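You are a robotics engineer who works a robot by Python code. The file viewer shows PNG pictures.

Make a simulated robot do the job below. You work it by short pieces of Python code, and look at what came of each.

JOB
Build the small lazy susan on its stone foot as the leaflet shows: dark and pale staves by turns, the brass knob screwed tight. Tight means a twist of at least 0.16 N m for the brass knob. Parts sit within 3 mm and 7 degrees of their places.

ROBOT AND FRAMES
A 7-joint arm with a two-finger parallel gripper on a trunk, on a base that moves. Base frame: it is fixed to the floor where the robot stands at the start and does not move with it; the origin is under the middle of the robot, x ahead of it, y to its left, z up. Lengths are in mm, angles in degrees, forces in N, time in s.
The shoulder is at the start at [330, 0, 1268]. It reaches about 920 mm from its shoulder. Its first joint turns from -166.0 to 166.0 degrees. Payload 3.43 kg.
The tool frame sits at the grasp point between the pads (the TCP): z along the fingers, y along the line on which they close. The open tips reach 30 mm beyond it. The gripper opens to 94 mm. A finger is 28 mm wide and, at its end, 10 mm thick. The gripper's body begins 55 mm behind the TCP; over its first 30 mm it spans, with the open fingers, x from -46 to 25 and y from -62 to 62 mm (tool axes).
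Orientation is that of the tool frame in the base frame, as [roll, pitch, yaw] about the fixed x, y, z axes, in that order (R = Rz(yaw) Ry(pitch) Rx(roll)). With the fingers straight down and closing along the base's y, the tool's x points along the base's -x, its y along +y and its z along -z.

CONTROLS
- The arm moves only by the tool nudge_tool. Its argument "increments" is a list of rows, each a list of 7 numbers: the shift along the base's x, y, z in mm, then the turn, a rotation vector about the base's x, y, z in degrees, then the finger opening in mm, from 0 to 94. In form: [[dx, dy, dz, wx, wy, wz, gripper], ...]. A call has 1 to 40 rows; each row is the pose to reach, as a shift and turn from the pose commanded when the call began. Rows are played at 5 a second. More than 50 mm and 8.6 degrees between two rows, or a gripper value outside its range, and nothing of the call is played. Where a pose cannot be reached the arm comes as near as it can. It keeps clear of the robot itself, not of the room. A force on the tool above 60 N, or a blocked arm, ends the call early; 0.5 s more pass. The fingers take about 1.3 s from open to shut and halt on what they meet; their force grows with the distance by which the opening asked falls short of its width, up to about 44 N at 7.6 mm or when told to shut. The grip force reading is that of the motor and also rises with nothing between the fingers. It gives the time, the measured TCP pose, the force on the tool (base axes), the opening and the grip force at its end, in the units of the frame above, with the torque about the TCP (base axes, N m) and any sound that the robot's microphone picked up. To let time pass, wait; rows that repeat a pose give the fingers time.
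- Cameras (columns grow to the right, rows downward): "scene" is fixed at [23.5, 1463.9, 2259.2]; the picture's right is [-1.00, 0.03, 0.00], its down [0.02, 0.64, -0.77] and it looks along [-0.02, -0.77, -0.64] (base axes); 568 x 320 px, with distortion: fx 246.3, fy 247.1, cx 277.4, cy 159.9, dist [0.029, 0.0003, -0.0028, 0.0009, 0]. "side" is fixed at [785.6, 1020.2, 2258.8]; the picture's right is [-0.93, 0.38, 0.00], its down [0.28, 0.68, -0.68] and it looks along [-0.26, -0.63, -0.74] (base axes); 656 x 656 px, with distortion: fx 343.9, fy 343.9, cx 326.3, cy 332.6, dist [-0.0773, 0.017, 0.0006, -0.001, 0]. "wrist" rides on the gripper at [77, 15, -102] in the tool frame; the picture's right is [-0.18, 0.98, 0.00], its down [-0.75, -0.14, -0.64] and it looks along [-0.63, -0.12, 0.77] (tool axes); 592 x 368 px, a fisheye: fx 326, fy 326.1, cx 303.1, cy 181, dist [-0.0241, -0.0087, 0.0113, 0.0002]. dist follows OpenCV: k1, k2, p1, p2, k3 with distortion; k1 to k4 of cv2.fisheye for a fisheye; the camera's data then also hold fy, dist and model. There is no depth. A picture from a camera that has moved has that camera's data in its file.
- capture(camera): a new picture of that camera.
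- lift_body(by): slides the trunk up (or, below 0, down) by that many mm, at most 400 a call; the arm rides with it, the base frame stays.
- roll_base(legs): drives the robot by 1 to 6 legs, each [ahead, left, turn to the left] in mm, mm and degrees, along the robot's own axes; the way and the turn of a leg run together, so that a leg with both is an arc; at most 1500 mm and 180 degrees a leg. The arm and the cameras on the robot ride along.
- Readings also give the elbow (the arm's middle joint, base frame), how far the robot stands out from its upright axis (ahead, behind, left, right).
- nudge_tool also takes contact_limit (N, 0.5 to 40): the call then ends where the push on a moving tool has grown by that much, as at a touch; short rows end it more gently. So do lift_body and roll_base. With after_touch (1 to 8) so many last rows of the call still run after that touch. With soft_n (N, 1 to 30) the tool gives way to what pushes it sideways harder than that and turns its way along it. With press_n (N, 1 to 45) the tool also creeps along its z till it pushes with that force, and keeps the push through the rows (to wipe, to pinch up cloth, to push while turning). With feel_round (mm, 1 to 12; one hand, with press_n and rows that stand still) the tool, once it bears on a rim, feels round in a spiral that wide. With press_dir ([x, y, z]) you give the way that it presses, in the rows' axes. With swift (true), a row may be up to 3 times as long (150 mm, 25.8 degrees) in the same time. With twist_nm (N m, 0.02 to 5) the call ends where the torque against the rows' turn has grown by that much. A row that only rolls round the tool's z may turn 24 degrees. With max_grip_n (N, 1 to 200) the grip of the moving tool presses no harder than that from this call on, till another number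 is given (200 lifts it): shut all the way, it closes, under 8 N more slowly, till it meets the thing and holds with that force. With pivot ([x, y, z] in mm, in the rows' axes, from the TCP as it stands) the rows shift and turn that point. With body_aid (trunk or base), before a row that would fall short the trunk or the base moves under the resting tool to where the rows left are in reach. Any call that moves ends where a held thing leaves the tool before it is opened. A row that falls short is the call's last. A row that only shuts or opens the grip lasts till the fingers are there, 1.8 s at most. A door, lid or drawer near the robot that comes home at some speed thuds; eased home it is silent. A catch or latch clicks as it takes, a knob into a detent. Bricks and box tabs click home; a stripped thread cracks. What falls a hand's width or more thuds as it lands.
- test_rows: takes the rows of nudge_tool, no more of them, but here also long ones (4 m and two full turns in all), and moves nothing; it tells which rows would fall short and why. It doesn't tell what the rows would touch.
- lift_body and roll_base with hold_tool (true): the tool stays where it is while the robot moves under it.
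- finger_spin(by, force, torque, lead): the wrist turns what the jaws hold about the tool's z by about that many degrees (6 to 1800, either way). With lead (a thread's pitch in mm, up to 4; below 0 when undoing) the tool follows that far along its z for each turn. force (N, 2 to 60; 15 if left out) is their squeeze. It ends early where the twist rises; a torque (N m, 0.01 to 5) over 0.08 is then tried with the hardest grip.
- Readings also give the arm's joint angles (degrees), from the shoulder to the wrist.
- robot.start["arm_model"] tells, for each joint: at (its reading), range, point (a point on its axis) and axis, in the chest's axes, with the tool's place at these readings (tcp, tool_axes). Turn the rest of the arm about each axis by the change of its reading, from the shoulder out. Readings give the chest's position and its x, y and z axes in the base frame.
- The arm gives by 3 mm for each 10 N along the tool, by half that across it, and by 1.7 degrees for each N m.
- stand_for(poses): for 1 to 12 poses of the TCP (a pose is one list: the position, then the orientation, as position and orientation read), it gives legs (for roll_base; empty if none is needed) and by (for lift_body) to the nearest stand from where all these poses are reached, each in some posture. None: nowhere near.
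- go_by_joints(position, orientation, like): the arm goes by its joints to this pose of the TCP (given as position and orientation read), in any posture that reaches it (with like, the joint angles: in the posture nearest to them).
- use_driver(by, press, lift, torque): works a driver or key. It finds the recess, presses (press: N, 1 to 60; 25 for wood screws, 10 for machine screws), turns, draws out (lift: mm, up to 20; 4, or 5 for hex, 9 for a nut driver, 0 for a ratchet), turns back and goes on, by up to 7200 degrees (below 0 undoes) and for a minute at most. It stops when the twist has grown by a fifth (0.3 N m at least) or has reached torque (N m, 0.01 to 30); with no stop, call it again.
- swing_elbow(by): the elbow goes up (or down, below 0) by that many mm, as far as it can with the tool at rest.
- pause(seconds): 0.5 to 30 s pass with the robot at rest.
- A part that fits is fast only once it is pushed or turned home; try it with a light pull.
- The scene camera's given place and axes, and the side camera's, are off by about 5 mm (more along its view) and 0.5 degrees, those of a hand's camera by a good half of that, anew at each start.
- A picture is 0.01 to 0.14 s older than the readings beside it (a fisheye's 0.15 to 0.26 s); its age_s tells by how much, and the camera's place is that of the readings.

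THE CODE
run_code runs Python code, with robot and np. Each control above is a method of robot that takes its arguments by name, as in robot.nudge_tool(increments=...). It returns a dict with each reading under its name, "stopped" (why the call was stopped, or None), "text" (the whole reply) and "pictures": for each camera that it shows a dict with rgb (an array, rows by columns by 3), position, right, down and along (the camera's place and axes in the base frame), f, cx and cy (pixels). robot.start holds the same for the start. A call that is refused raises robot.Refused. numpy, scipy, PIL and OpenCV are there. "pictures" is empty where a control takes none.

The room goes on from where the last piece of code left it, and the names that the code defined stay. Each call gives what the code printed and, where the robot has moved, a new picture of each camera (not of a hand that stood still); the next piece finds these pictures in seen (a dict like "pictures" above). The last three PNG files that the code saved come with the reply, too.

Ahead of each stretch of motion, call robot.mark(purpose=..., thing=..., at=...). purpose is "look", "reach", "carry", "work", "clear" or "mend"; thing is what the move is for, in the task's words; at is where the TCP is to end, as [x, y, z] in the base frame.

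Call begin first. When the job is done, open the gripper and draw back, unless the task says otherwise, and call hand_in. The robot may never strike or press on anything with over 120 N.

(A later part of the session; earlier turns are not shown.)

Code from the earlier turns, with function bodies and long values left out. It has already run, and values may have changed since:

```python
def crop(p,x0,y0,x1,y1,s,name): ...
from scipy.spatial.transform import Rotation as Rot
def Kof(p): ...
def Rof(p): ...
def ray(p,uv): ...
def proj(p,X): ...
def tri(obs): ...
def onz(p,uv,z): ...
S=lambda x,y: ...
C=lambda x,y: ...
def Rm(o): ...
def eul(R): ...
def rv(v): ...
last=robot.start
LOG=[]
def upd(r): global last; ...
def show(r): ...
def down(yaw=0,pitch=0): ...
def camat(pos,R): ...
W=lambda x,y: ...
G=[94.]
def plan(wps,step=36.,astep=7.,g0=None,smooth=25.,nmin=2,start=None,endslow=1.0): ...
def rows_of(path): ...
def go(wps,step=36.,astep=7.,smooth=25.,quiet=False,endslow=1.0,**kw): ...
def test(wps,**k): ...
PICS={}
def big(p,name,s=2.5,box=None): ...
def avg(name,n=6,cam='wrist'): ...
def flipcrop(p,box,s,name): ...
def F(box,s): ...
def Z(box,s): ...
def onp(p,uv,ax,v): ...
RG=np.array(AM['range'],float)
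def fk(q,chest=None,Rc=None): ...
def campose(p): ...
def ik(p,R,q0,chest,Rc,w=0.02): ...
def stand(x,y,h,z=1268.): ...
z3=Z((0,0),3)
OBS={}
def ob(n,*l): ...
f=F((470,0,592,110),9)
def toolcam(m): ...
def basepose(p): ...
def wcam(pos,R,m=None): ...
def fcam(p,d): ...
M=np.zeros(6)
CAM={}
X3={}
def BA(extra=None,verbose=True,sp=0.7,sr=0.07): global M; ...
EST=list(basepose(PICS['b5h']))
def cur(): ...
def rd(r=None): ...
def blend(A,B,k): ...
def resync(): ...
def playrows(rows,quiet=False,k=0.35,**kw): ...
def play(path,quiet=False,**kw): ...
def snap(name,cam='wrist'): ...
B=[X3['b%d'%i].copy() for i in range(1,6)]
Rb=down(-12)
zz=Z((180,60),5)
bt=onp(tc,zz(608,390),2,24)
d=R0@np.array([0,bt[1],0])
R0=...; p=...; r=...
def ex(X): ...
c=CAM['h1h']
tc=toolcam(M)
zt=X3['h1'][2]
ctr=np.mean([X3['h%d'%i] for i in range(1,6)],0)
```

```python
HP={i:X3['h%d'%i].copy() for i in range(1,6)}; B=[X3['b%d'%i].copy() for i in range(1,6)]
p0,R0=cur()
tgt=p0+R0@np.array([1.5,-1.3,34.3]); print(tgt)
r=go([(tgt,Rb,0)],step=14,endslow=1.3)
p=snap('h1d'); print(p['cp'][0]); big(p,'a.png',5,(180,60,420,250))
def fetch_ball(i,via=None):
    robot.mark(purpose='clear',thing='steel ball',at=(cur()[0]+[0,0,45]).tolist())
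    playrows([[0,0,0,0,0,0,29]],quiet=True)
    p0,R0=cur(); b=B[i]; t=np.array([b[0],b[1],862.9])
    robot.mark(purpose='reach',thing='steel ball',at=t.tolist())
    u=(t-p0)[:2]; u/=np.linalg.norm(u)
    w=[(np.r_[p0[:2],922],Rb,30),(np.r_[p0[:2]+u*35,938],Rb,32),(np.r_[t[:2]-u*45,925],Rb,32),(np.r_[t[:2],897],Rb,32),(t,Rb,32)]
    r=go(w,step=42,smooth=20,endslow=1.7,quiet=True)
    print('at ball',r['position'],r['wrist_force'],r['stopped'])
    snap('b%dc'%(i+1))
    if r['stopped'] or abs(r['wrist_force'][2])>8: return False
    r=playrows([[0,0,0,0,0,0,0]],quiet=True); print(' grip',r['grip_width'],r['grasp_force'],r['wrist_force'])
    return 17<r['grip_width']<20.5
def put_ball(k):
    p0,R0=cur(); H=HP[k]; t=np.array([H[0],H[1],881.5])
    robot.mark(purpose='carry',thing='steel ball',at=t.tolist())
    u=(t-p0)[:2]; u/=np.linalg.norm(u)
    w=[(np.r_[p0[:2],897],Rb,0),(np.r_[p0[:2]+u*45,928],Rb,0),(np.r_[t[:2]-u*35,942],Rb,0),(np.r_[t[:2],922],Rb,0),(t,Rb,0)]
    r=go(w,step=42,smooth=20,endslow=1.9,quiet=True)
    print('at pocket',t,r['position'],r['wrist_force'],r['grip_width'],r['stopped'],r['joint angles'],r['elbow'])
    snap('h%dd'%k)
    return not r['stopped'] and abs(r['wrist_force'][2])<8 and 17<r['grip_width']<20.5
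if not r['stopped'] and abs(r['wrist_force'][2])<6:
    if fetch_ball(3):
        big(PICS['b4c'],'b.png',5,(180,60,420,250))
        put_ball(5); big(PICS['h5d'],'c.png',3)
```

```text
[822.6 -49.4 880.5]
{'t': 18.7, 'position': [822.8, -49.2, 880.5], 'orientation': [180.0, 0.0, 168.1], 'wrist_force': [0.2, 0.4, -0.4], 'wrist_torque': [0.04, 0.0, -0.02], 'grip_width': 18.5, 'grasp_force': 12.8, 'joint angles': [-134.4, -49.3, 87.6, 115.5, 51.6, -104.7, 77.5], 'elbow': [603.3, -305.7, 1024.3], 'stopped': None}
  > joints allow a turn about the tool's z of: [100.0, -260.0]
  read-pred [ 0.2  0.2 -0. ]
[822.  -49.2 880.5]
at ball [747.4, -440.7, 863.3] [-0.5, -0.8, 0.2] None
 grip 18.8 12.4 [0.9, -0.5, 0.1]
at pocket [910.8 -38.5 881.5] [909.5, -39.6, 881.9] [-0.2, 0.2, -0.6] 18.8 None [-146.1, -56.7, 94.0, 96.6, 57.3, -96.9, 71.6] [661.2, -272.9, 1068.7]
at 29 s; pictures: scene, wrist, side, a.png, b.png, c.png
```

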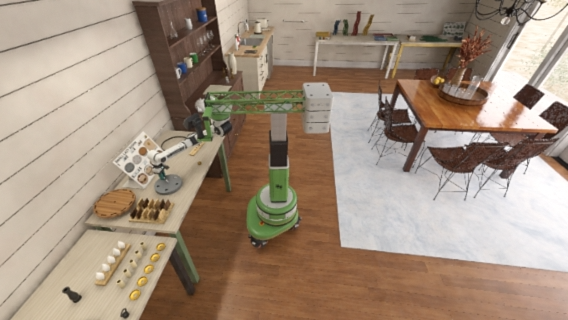

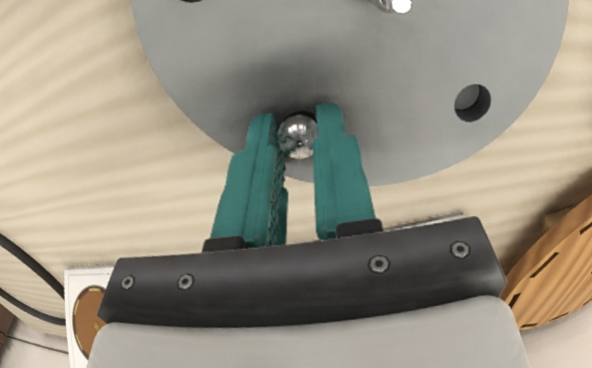

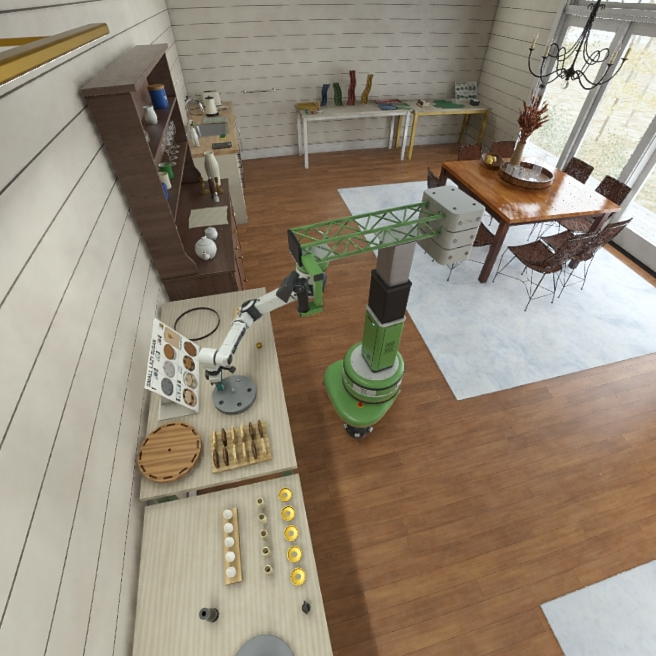

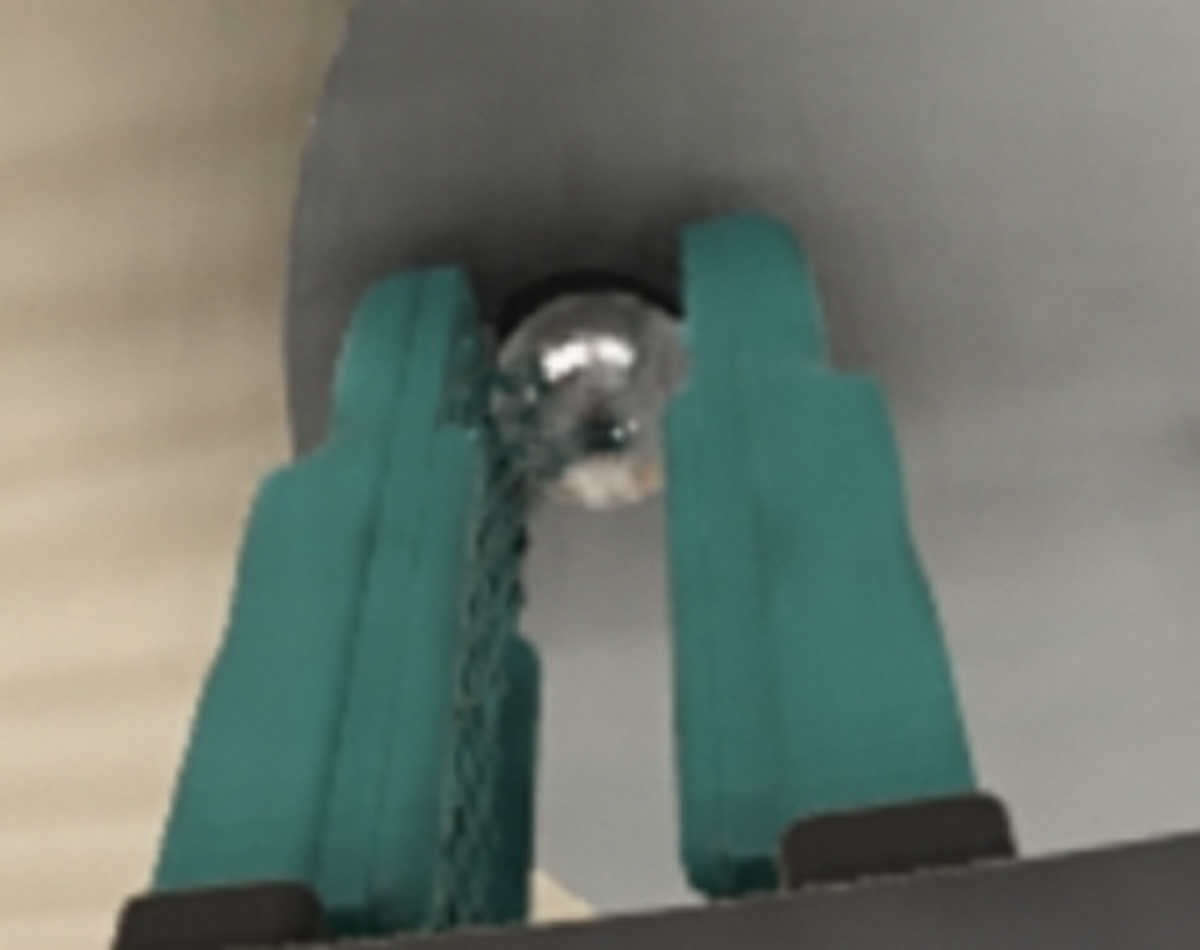

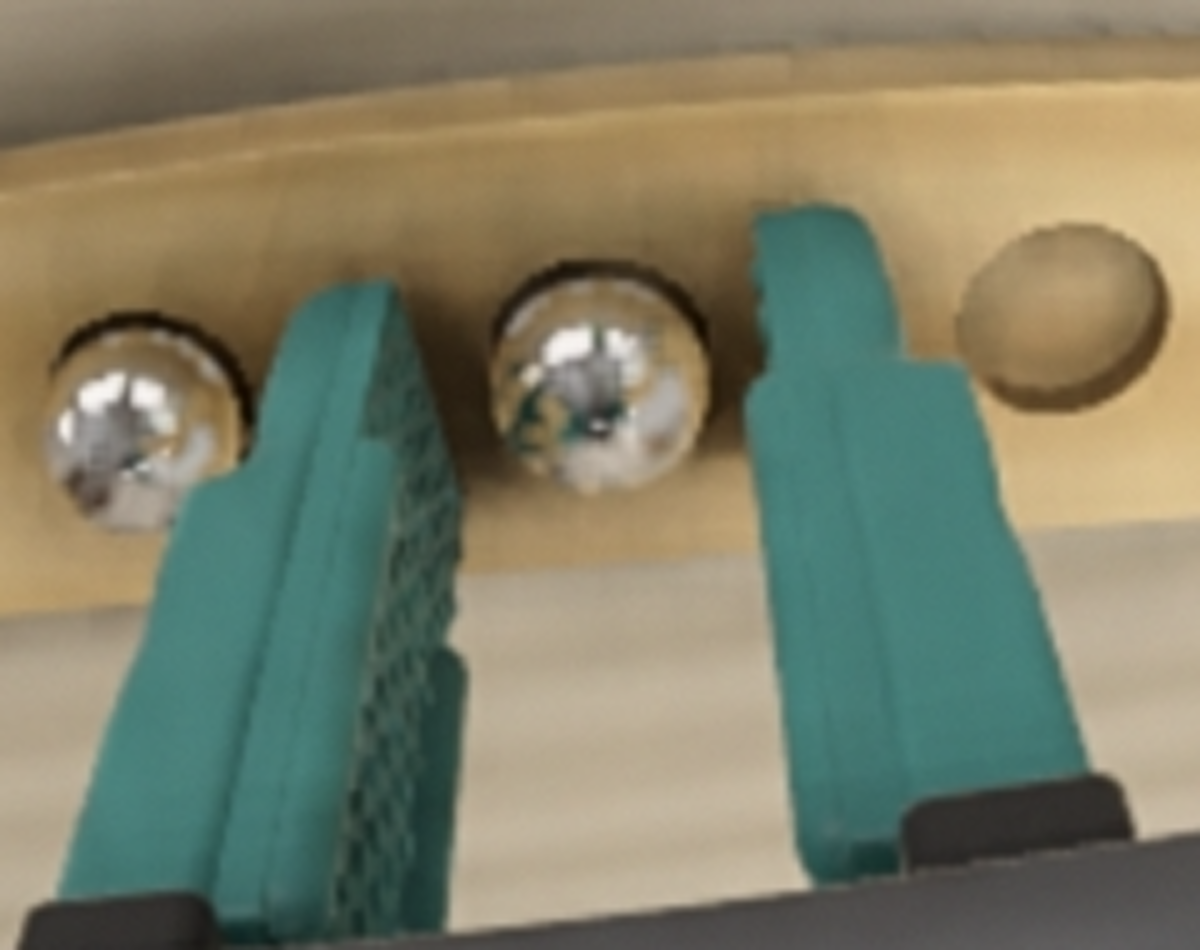

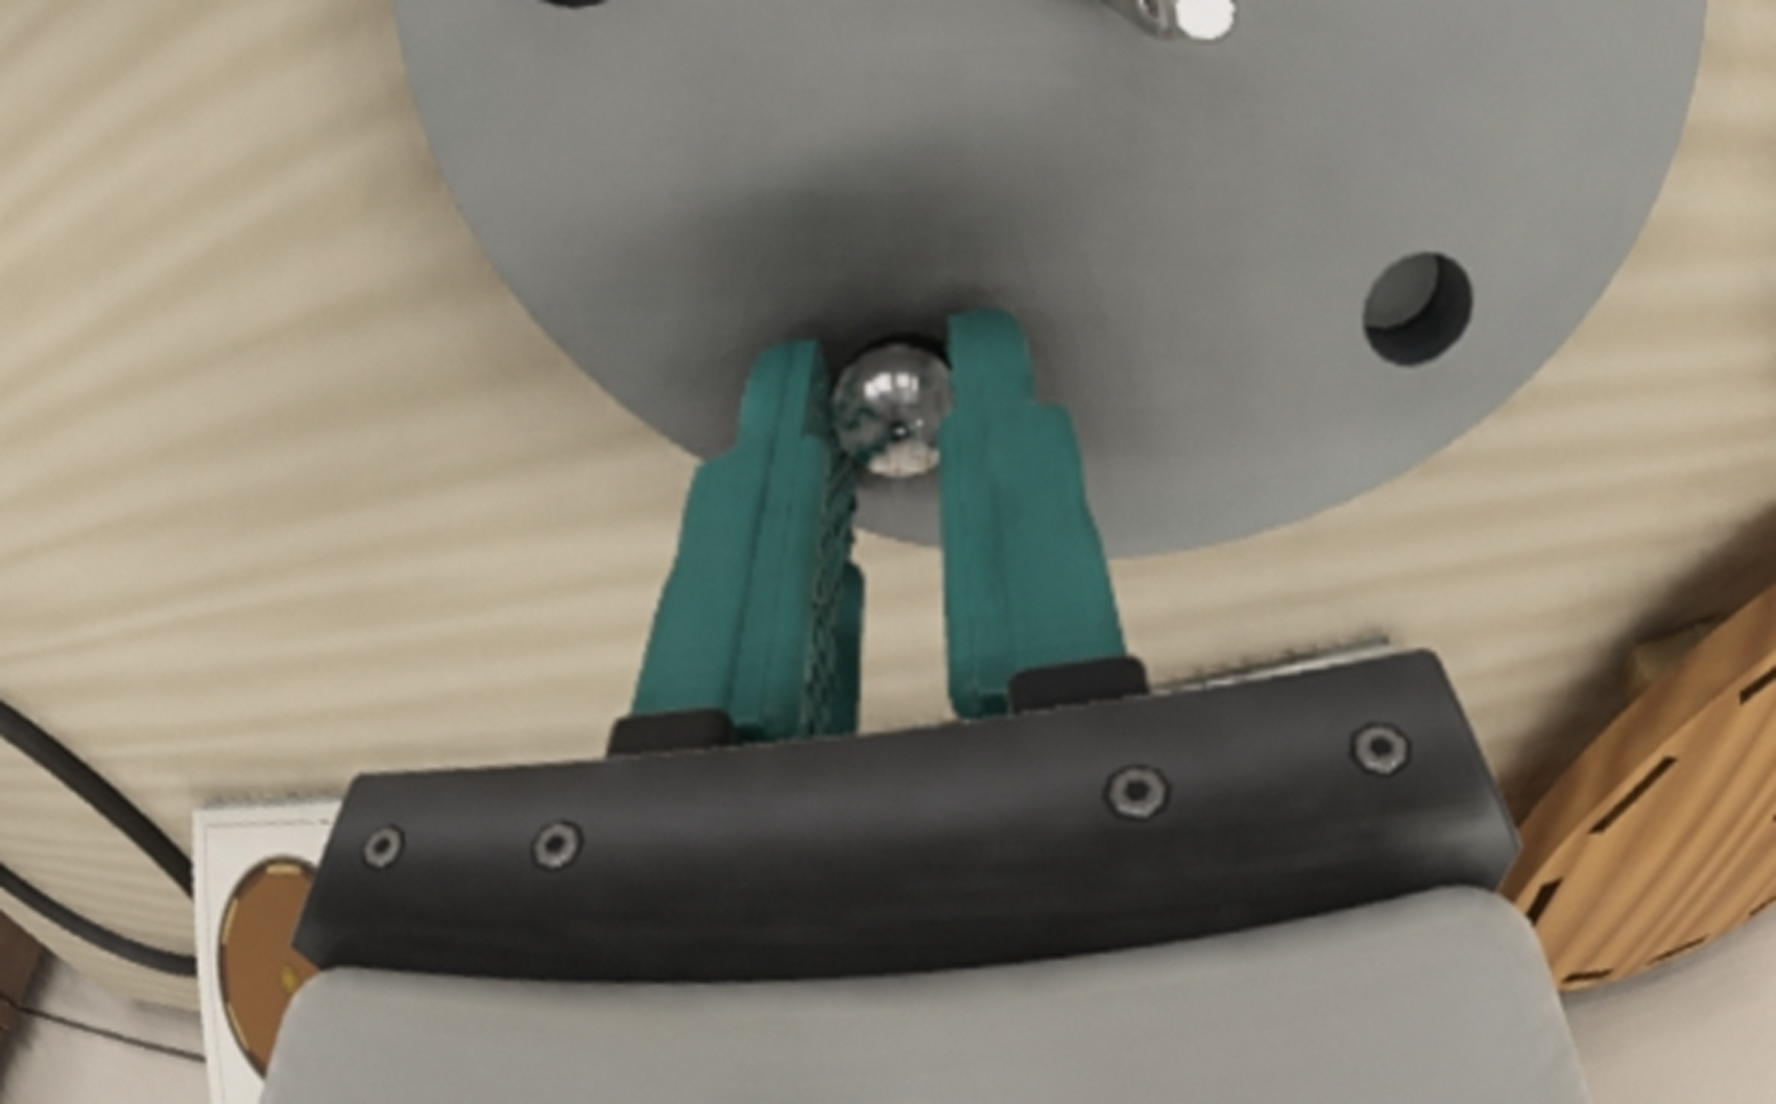

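```python
_go=go
def go(wps,step=36.,astep=7.,smooth=25.,quiet=False,endslow=1.0,check=True,**kw):
    path=plan(wps,step,astep,smooth=smooth,endslow=endslow)
    if check:
        t=robot.test_rows(increments=rows_of(path))['text']
        if 'every row is in reach' not in t: raise RuntimeError(t)
    return play(path,quiet,**kw)
ok=fetch_ball(2) and put_ball(4)
if ok:
    big(PICS['h4d'],'a.png',2)
    ok=fetch_ball(1) and put_ball(3)
    big(PICS['h3d'],'b.png',3)
```

```text
at ball [734.3, -484.7, 864.3] [-0.1, 0.3, 0.1] None
 grip 19.0 12.1 [-0.1, -0.2, 0.2]
at pocket [926.9  48.5 881.5] [927.5, 49.8, 881.4] [-0.2, 0.1, -0.1] 19.0 None [-160.9, -56.9, 99.8, 86.4, 56.0, -96.1, 74.6] [687.7, -199.8, 1074.5]
at ball [718.1, -527.3, 862.0] [-0.5, -0.2, -0.2] None
 grip 18.6 12.2 [0.1, 0.2, 0.6]
at pocket [849.1  90.7 881.5] [850.1, 90.2, 881.1] [0.7, 0.0, -0.8] 18.6 None [-159.2, -55.1, 93.2, 100.8, 56.2, -98.9, 88.3] [682.0, -206.0, 1054.1]
at 51 s; pictures: scene, wrist, side, a.png, b.png
```

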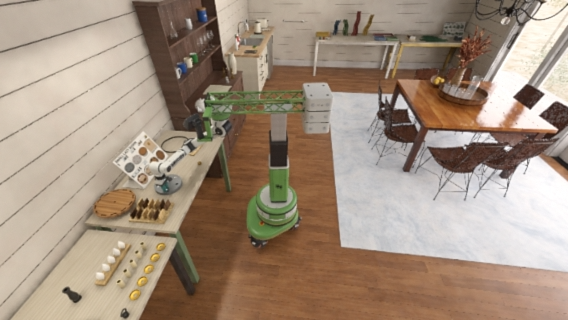

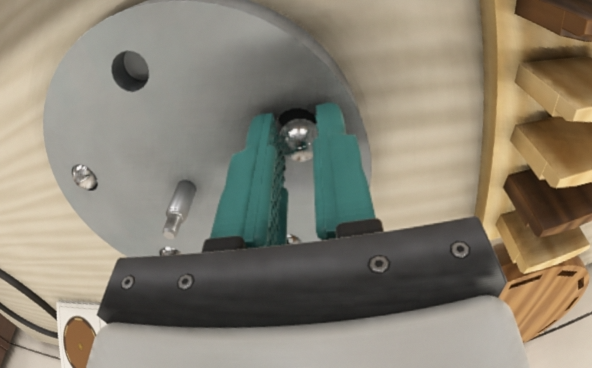

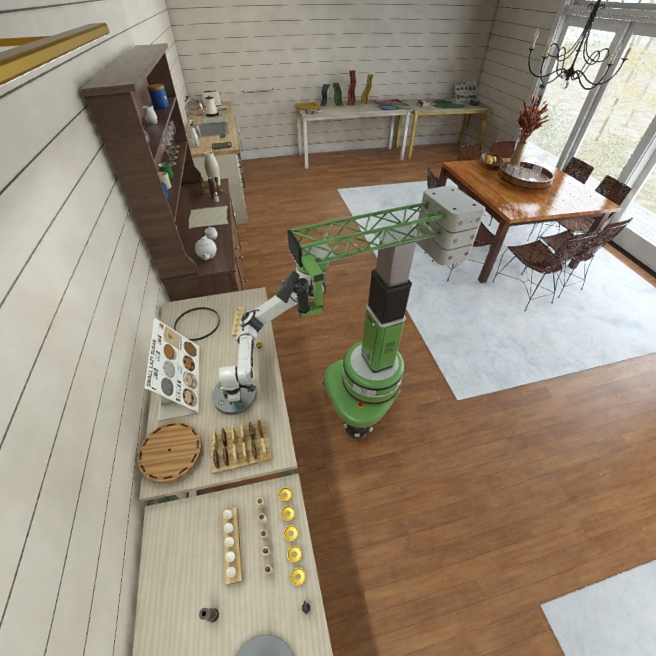

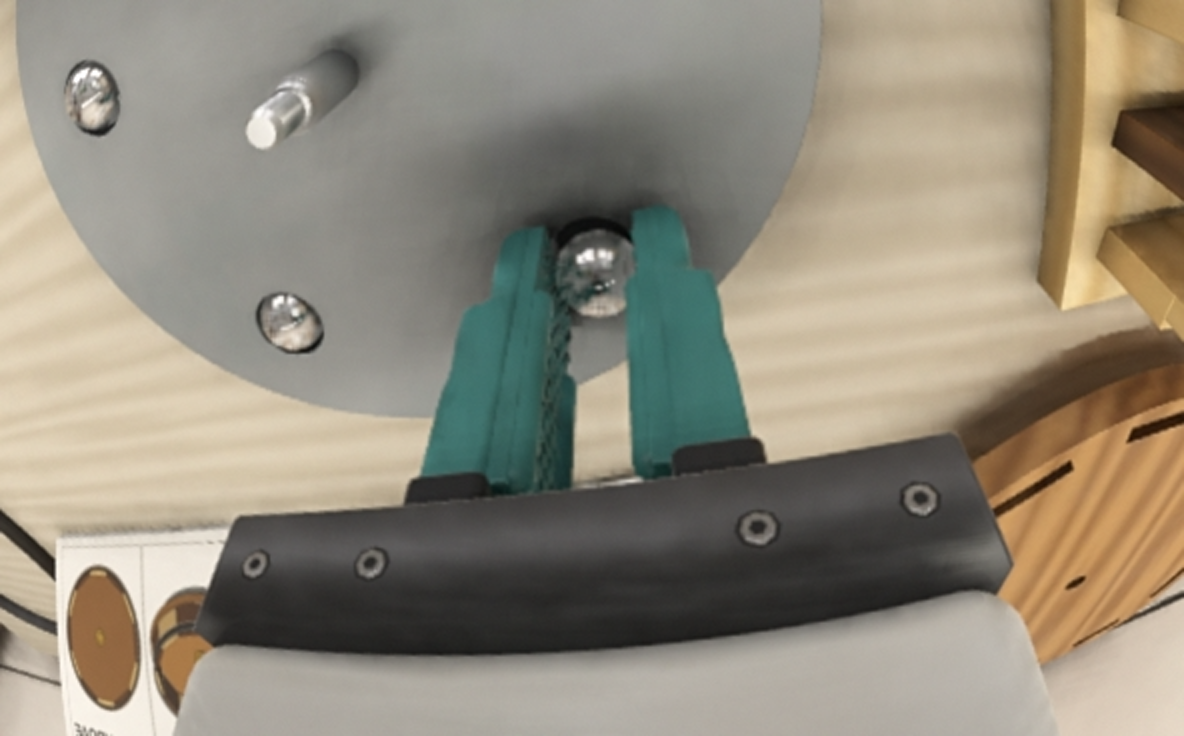

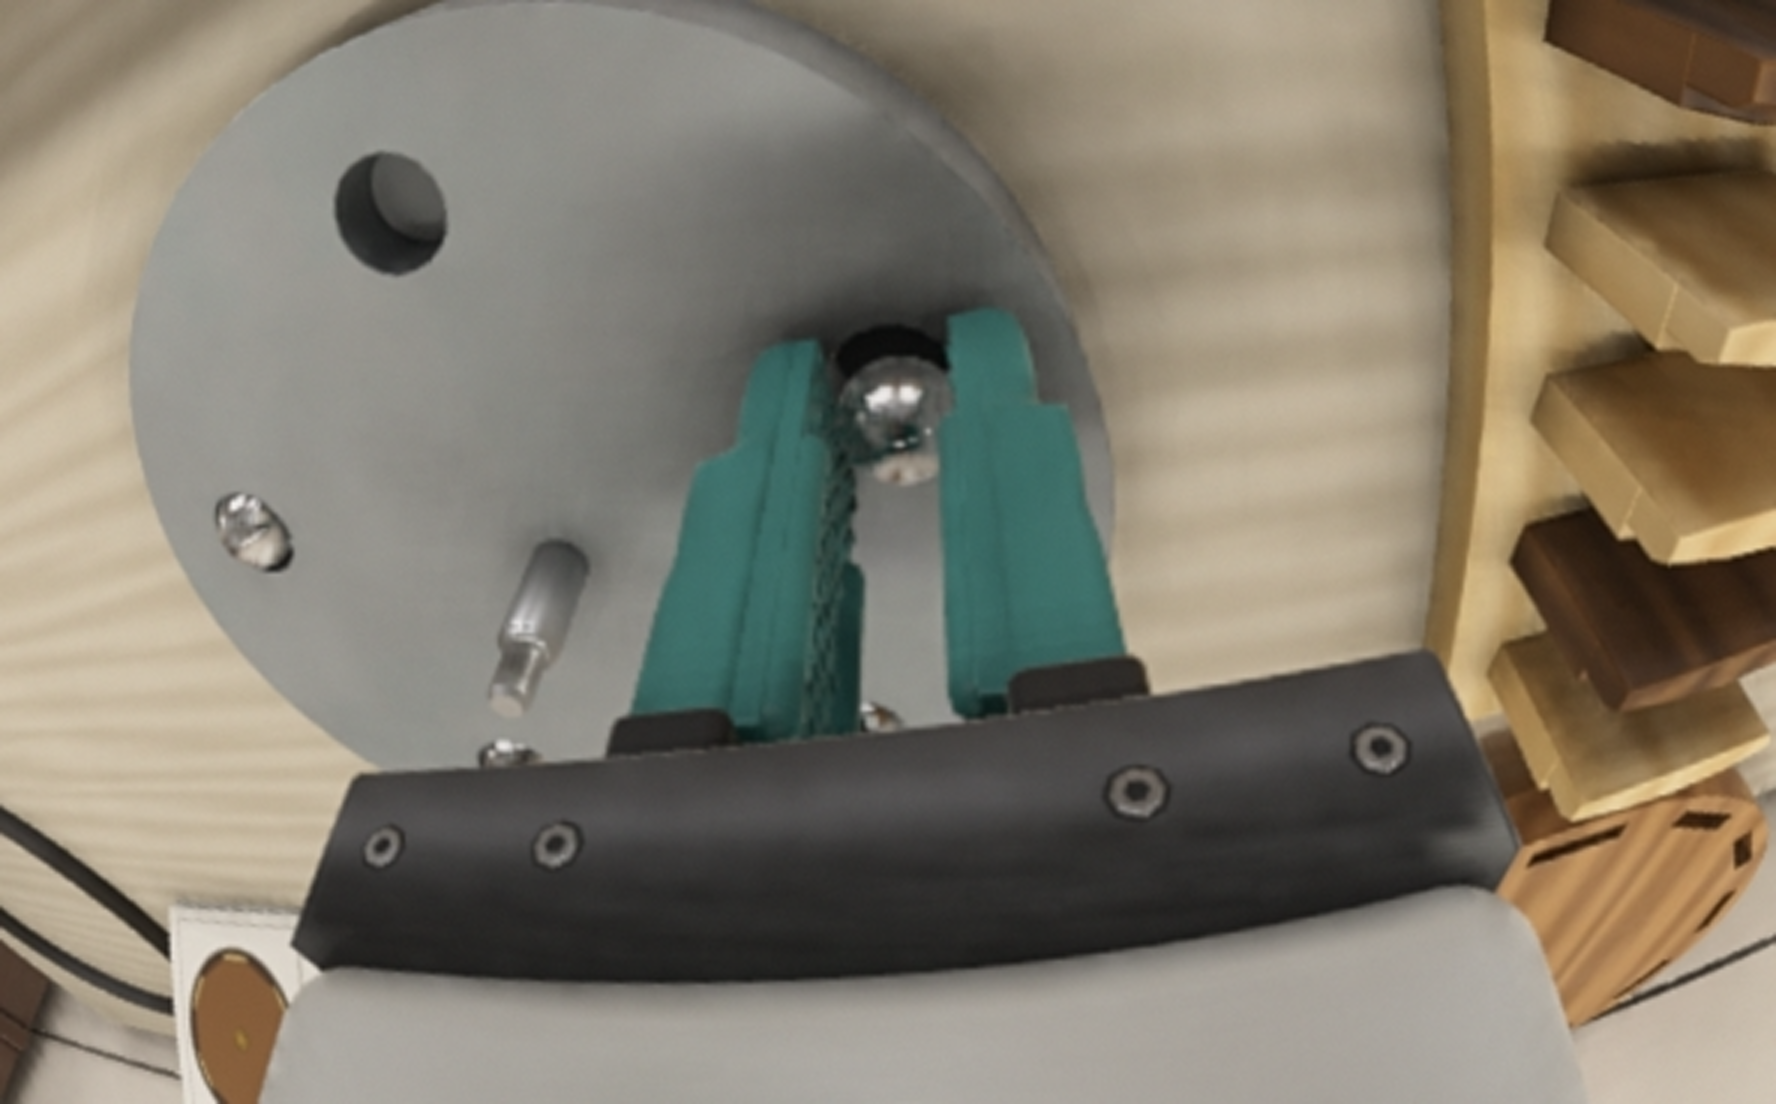

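```python
ok=fetch_ball(0) and put_ball(2)
big(PICS['h2d'],'a.png',3)
```

```text
at ball [705.7, -571.0, 861.0] [-0.1, -0.3, 0.0] None
 grip 18.8 11.5 [0.5, -0.3, 1.7]
at pocket [785.   29.8 881.5] [785.6, 29.2, 882.6] [-0.7, -0.1, 0.2] 18.7 None [-143.3, -51.0, 84.4, 118.6, 52.7, -103.6, 91.2] [631.5, -272.8, 1032.4]
at 62 s; pictures: scene, wrist, side, a.png
```

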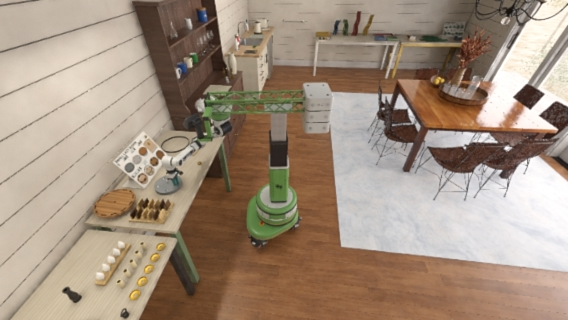

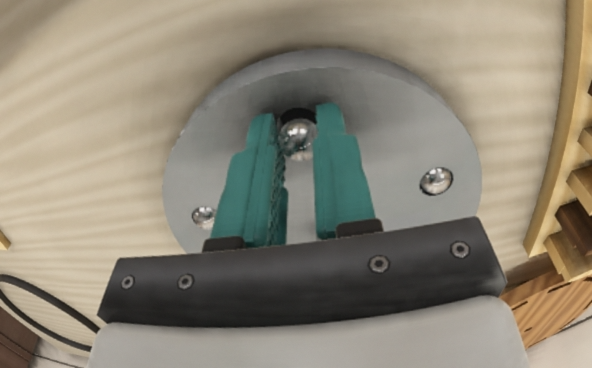

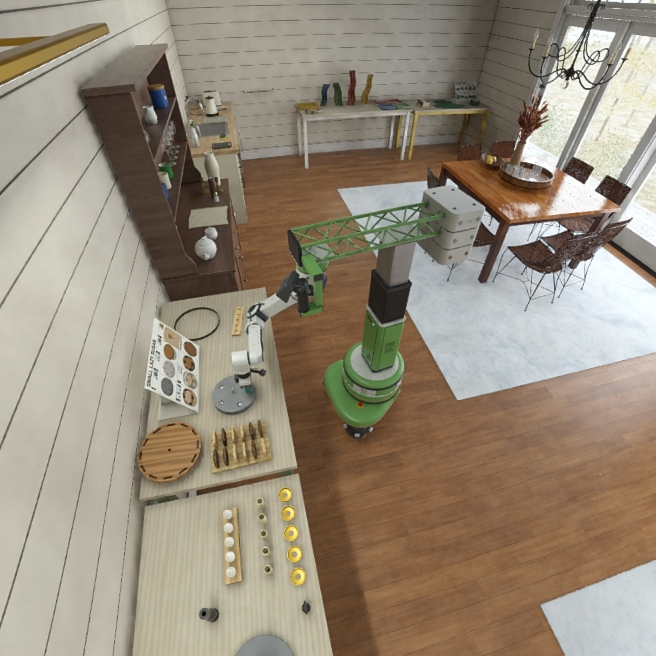

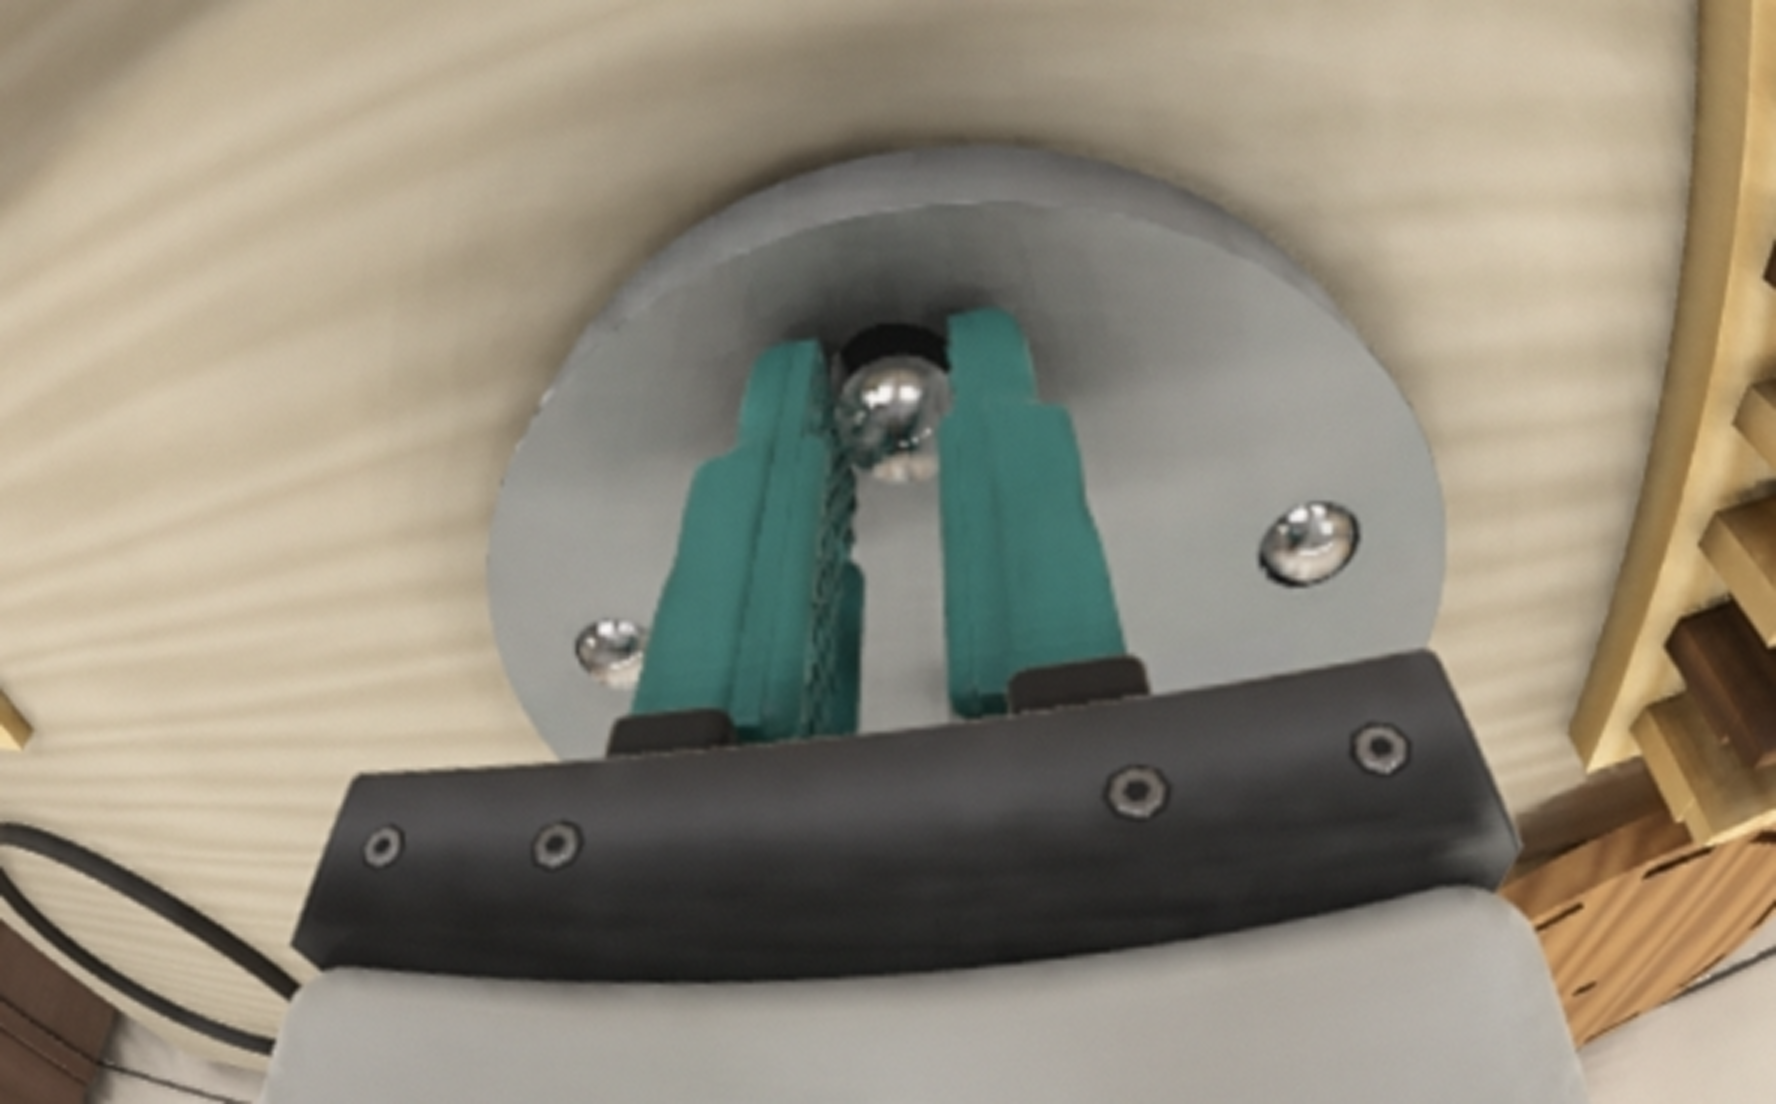

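```python
z2=Z((0,0),2)
ob('stud',('h5d',z3(1204,15)),('h4d',z2(262,132)),('h3d',z3(506,700)))
ob('h4',('h5d',z3(1418,308))); ob('h2',('h3d',z3(391,212)))
ob('h1',('h4d',z2(92,98)),('h3d',z3(253,532))); ob('h5',('h4d',z2(290,323))); ob('h3',('h2d',z3(1309,543)))
ob('plc',('h4d',z2(1076,582)),('h2d',z3(1584,990)))
ob('lfBRf',('h5d',z3(194,812)),('h4d',z2(56,538)),('h3d',z3(171,907)))
ob('rackBR',('h1h',z3(1742,561)),('h4d',z2(1062,308)),('h2d',z3(1589,768)))
ob('rackBRb',('h1h',z3(1718,527)),('h4d',z2(1039,279)),('h2d',z3(1570,734)))
ob('rc2',('h1h',z3(51,589)))
OBS['rc2']=OBS['rc2'][:-1]
BA(ex,verbose=False)
for k in ('stud','plc','lfBRf','rackBR','rackBRb','h1','h2','h3','h4','h5'): print(k,X3[k],[(a,np.round(proj(CAM[a],X3[k])-b,1).tolist()) for a,b in OBS[k]])
c=CAM['leaf1']; pc=X3['plc']
for uv in [(220,697),(400,670),(600,597),(800,490),(200,272),(500,145),(800,92)]:
    print(round(np.linalg.norm(onz(c,f(*uv),pc[2])-pc),1),end=' ')
print()
for uv in [(230,795),(450,775),(700,690),(900,585)]:
    print([round(np.linalg.norm((onz(c,f(*uv),z)-pc)[:2]),1) for z in (843,845,847,849)])
print('riser',onz(c,f(685,785),820))
for a,b in [((285,660),(470,620)),((620,570),(805,490))]: 
    A,Bq=onz(c,f(*a),pc[2]),onz(c,f(*b),pc[2]); print(np.linalg.norm(A-Bq),np.linalg.norm((A+Bq)/2-pc))
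for n,uv,z in [('FL',S(886,932),820),('BL',S(100,1092),820),('FR',S(725,37),820),('rackFL',S(759,893),834),('rackBL',S(463,963),834),('rackFR',S(730,712),834)]: print(n,onz(CAM['side'],uv,z))
print(tri([(CAM['side'],S(893,968)),(CAM['scene'],C(640,770))]),tri([(CAM['side'],S(127,1135)),(CAM['scene'],C(108,718))]))
s2=snap('side2','side'); crop(s2,120,400,340,656,4,'a.png')
```

```text
M [3.16, 1.08, -1.76, -0.2, -0.08, -0.06] g [ 23.9  47.1 -57.3  25.   39.  -66.2  24.9  21.4 -66.1  13.6  28.1   1.1] cost 51.2 132
  b5c [0.21, 0.53, 0.5, -0.0, 0.0, -0.0]
  b5h [-0.53, -0.17, -1.18, 0.01, 0.0, -0.0]
  h1h [0.03, -0.91, -1.65, -0.04, 0.03, 0.01]
  h2d [0.55, 0.5, 0.91, 0.01, -0.01, 0.04]
  h3d [0.63, 0.23, 1.29, -0.03, 0.01, -0.02]
  h4d [0.29, 0.39, -0.17, 0.01, -0.04, -0.05]
  h5d [-1.35, -0.32, -0.07, 0.02, -0.02, 0.01]
  leaf1 [-0.57, 0.14, -0.35, -0.03, 0.05, 0.06]
  scene [-0.86, -0.56, 1.45, 0.01, -0.12, -0.37]
  side [0.08, 1.24, 1.02, 0.01, 0.02, -0.05]
  w0 [0.42, -0.52, 0.22, -0.01, -0.01, -0.04]
stud [857.9  15.2 886.7] [('h1h', [-0.2, 0.1]), ('side', [-0.3, -0.0]), ('scene', [0.4, 0.4]), ('w0', [0.3, 1.6]), ('h5d', [-0.1, -0.5]), ('h4d', [0.2, -0.1]), ('h3d', [0.4, 0.5])]
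plc [1179.3  208.4  863.6] [('leaf1', [0.5, -0.9]), ('side', [-0.1, 0.0]), ('scene', [-0.3, -0.2]), ('h1h', [-0.1, -0.2]), ('h4d', [-0.3, 0.7]), ('h2d', [0.3, -0.1])]
lfBRf [ 973.9 -366.8  827.2] [('h5d', [0.3, -0.1]), ('h4d', [0.1, 0.1]), ('h3d', [-0.6, 0.0])]
rackBR [1005.   184.6  837.1] [('h1h', [-0.3, -0.3]), ('h4d', [0.1, 0.0]), ('h2d', [0.1, 0.2])]
rackBRb [1001.7  182.6  822.9] [('h1h', [0.2, 0.6]), ('h4d', [-0.1, -0.2]), ('h2d', [0.0, -0.3])]
h1 [822.3 -50.6 850. ] [('side', [0.1, 0.1]), ('scene', [0.0, -0.3]), ('w0', [-0.6, -0.1]), ('h1h', [0.2, 0.4]), ('h4d', [0.1, -0.2]), ('h3d', [0.1, -0.2])]
h2 [784.3  28.7 849.8] [('side', [0.0, 0.0]), ('scene', [0.1, -0.0]), ('h3d', [-0.2, -0.1])]
h3 [847.8  89.5 849.8] [('side', [-0.0, -0.2]), ('scene', [0.1, -0.1]), ('h1h', [-0.1, -0.2]), ('h2d', [0.0, 0.3])]
h4 [925.1  47.8 849.9] [('side', [0.2, 0.1]), ('scene', [-0.0, -0.2]), ('w0', [-0.0, -0.1]), ('h1h', [-0.0, -0.5]), ('h5d', [-0.0, 0.6])]
h5 [909.5 -38.7 849.9] [('side', [0.2, -0.1]), ('scene', [-0.2, -0.1]), ('w0', [-0.1, -0.5]), ('h4d', [-0.1, 0.2])]
133.8 132.8 127.3 122.0 125.6 138.3 141.7 
[np.float64(129.2), np.float64(132.4), np.float64(135.7), np.float64(139.0)]
[np.float64(129.8), np.float64(133.7), np.float64(137.7), np.float64(141.6)]
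[np.float64(127.8), np.float64(131.9), np.float64(136.0), np.float64(140.1)]
[np.float64(128.4), np.float64(132.1), np.float64(135.8), np.float64(139.5)]
riser [1096.5  134.4  820. ]
34.98801083349545 120.55097711500221
36.326735700816535 120.20394826954151
FL [689.9 459.6 820. ]
BL [1327.   353.1  820. ]
FR [ 503.7 -725.2  820. ]
rackFL [780.  392.9 834. ]
rackBL [1027.   360.2  834. ]
rackFR [756.3 218.6 834. ]
(array([689.9, 465.2, 752.4]), [array([ 0. , -0.2]), array([-0. ,  0.1])]) (array([1333.6,  364.3,  749.5]), [array([ 0.1, -0.2]), array([-0.1,  0.1])])
at 62 s; pictures: a.png
```

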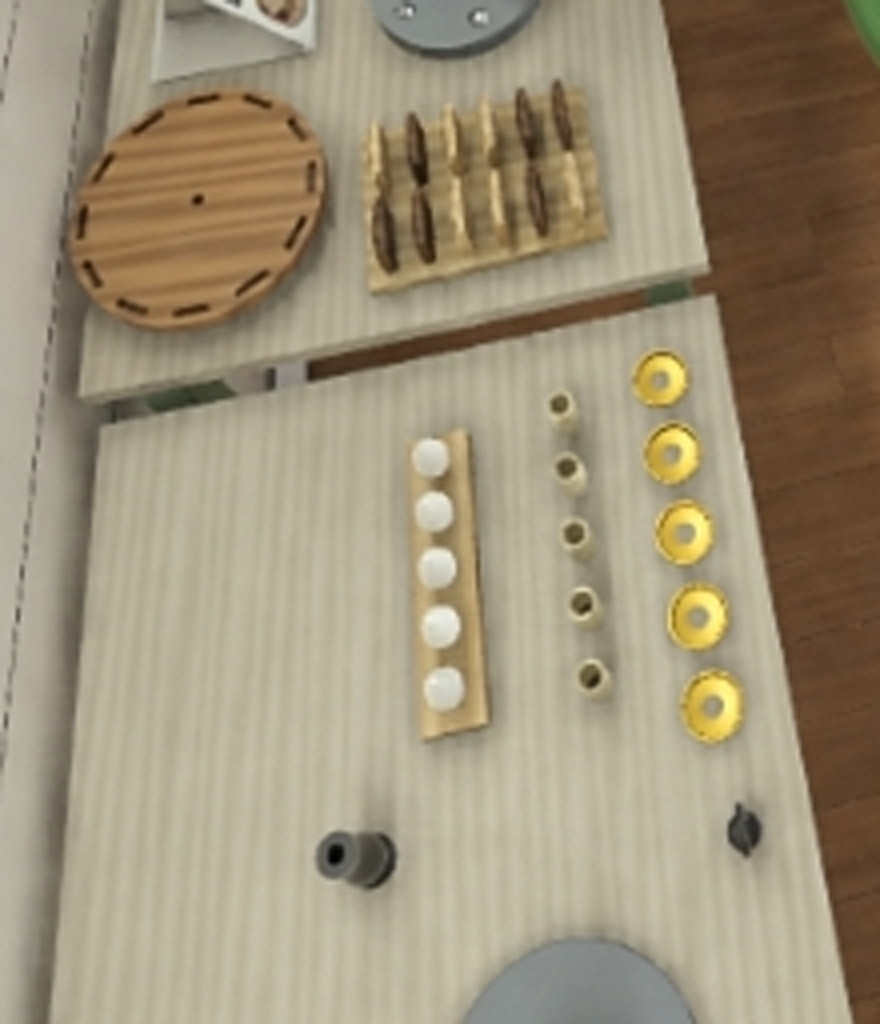

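```python
TH=-9.3
U=rv([0,0,TH])@np.array([1.,0,0]); V=rv([0,0,TH])@np.array([0,1.,0]); Zv=np.array([0,0,1.])
def level(az,ydown=True,pitch=0):
    z=rv([0,0,az])@rv([0,pitch,0])@np.array([1.,0,0]); y=rv([0,0,az])@rv([0,pitch,0])@np.array([0,0,-1. if ydown else 1.])
    return np.c_[np.cross(y,z),y,z]
for n,uv in [('leg1',(192,293)),('leg2',(190,281)),('legFR',(229,191))]: print(n,onz(CAM['scene'],uv,0))
zb_=Z((150,80),5)
for n,uv,z in [('wheelL',zb_(565,880),30),('front',zb_(508,760),150),('front2',zb_(520,660),150),('wheelB',zb_(775,760),60),('left',zb_(575,858),150)]: print(n,onz(CAM['scene'],uv,z))
PC=np.array([1179.3,208.4,854.5]); FC=np.array([858.,15.3,864.])
rng=np.random.default_rng(0)
def sols(p,R,ch,Rc,n=14):
    out=[]
    for i in range(n):
        q0=rng.uniform(RG[:,0],RG[:,1]); q0[1]=rng.uniform(-60,-10)
        q,e=ik(p,R,q0,ch,Rc,w=.003)
        if e<1:
            m=np.min(np.minimum(q-RG[:,0],RG[:,1]-q)); out.append((m,q,fk(q,ch,Rc)[2][3]))
    return sorted(out,key=lambda a:-a[0])
azp=-90+TH+12
Rp=level(azp); pp=PC-Rp[:,2]*141
Rf=level(TH); pf=FC-Rf[:,2]*141
print(pp,eul(Rp),pf,eul(Rf))
print(robot.stand_for(poses=[[*pp,*eul(Rp)],[*(pp-Rp[:,2]*50),*eul(Rp)],[*(pp+[0,0,70]),*eul(Rp)]])['text'])
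print(robot.stand_for(poses=[[*pp,*eul(Rp)],[*(pp-Rp[:,2]*50),*eul(Rp)],[*(pp+[0,0,70]),*eul(Rp)],[*pf,*eul(Rf)],[*(pf+[0,0,70]),*eul(Rf)]])['text'])
for st in [(400,330,20,1268),(380,450,10,1268),(400,600,0,1268),(400,450,20,1200)]:
    ch,Rc=stand(*st); print(st,ch)
    for n,p,R in [('pick',pp,Rp),('place',pf,Rf)]:
        for m,q,e in sols(p,R,ch,Rc,8)[:3]: print('   ',n,round(m),q.round(),e.round())
```

```text
leg1 [734.  516.7   0. ]
leg2 [775.8 413.6   0. ]
legFR [ 552.3 -675.1    0. ]
wheelL [124.3 215.1  30. ]
front [234.3  24.8 150. ]
front2 [ 219.8 -222.2  150. ]
wheelB [-309.   -15.6   60. ]
left [100.7 239.7 150. ]
[1172.7  349.2  854.5] [ -90.     0.  -177.3] [718.9  38.1 864. ] [-90.    0.  -99.3]
legs: [[375.0, 375.0, 0.0]]
by: -200.0
legs: [[375.0, 375.0, 0.0]]
by: -200.0
(400, 330, 20, 1268) [ 710.1  442.9 1268. ]
    pick 7 [ 142.  -45.  -70.   64. -157.  -66.   35.] [873. 640. 997.]
    pick 6 [ 142.  -45.  -69.   64. -158.  -66.   36.] [873. 641. 997.]
    pick 0 [ 153.  -66.  -60.   67.   -7.   63. -140.] [ 960.  662. 1100.]
    place 7 [ 11. -51.  74.  89. 147. -63. 165.] [ 439.  361. 1026.]
    place 6 [ 11. -50.  75.  89. 145. -63. 166.] [ 442.  366. 1020.]
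    place 4 [124.   9.  17.  69. -97. 111. -13.] [677. 357. 907.]
(380, 450, 10, 1268) [ 705.   507.3 1268. ]
    pick 14 [ 140.  -52.  -79.   76.   23.   54. -158.] [ 917.  705. 1034.]
    pick 10 [ 142.  -56.  -74.   73.   13.   54. -152.] [ 936.  707. 1055.]
    pick 0 [ -45.   40.   89.   80.   45.   60. -172.] [874. 683. 986.]
    place 0 [-36. -20. 147.  56. -81.  96. -17.] [610. 381. 930.]
    place 0 [ 110.   16.   17.   82.   88. -108. -172.] [669. 375. 922.]
    place 0 [ -76.  -20. -147.   57. -108.  112.  -17.] [675. 354. 930.]
(400, 600, 0, 1268) [ 730.  600. 1268.]
    pick 28 [ 29.  13. -31.  64. -84. -87.  15.] [838. 561. 914.]
    pick 14 [ 137.  -52.  -76.   80.   17.   42. -154.] [ 965.  766. 1031.]
    pick 0 [ -49.   39.   94.   86.   45.   46. -172.] [913. 751. 980.]
    place 12 [115.  43. -19.  14. -81.  99. -34.] [ 620.  342. 1023.]
    place 11 [115.  43. -16.  13. -83.  99. -34.] [ 620.  341. 1023.]
    place 10 [-47. -52. 107.  41. 145. -83. 162.] [ 552.  356. 1050.]
(400, 450, 20, 1200) [ 710.1  562.9 1200. ]
    pick 42 [ -18.   19.   55.   73. -107.  -73.    5.] [840. 624. 856.]
    pick 31 [ 11.  14.  13.  73. -93. -84.   4.] [833. 573. 849.]
    pick 13 [ 148.  -43.  -75.   79. -151.  -49.   24.] [891. 735. 923.]
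    place 25 [-13. -41. 100.  59. -43.  77. -17.] [520. 398. 925.]
    place 4 [ -18.  -30.  134.   81.  111.  -86. -168.] [562. 411. 894.]
    place 0 [ 164.   32.  -50.   80.  113.  -84. -169.] [553. 412. 898.]
at 62 s; pictures: scene, wrist, side
```

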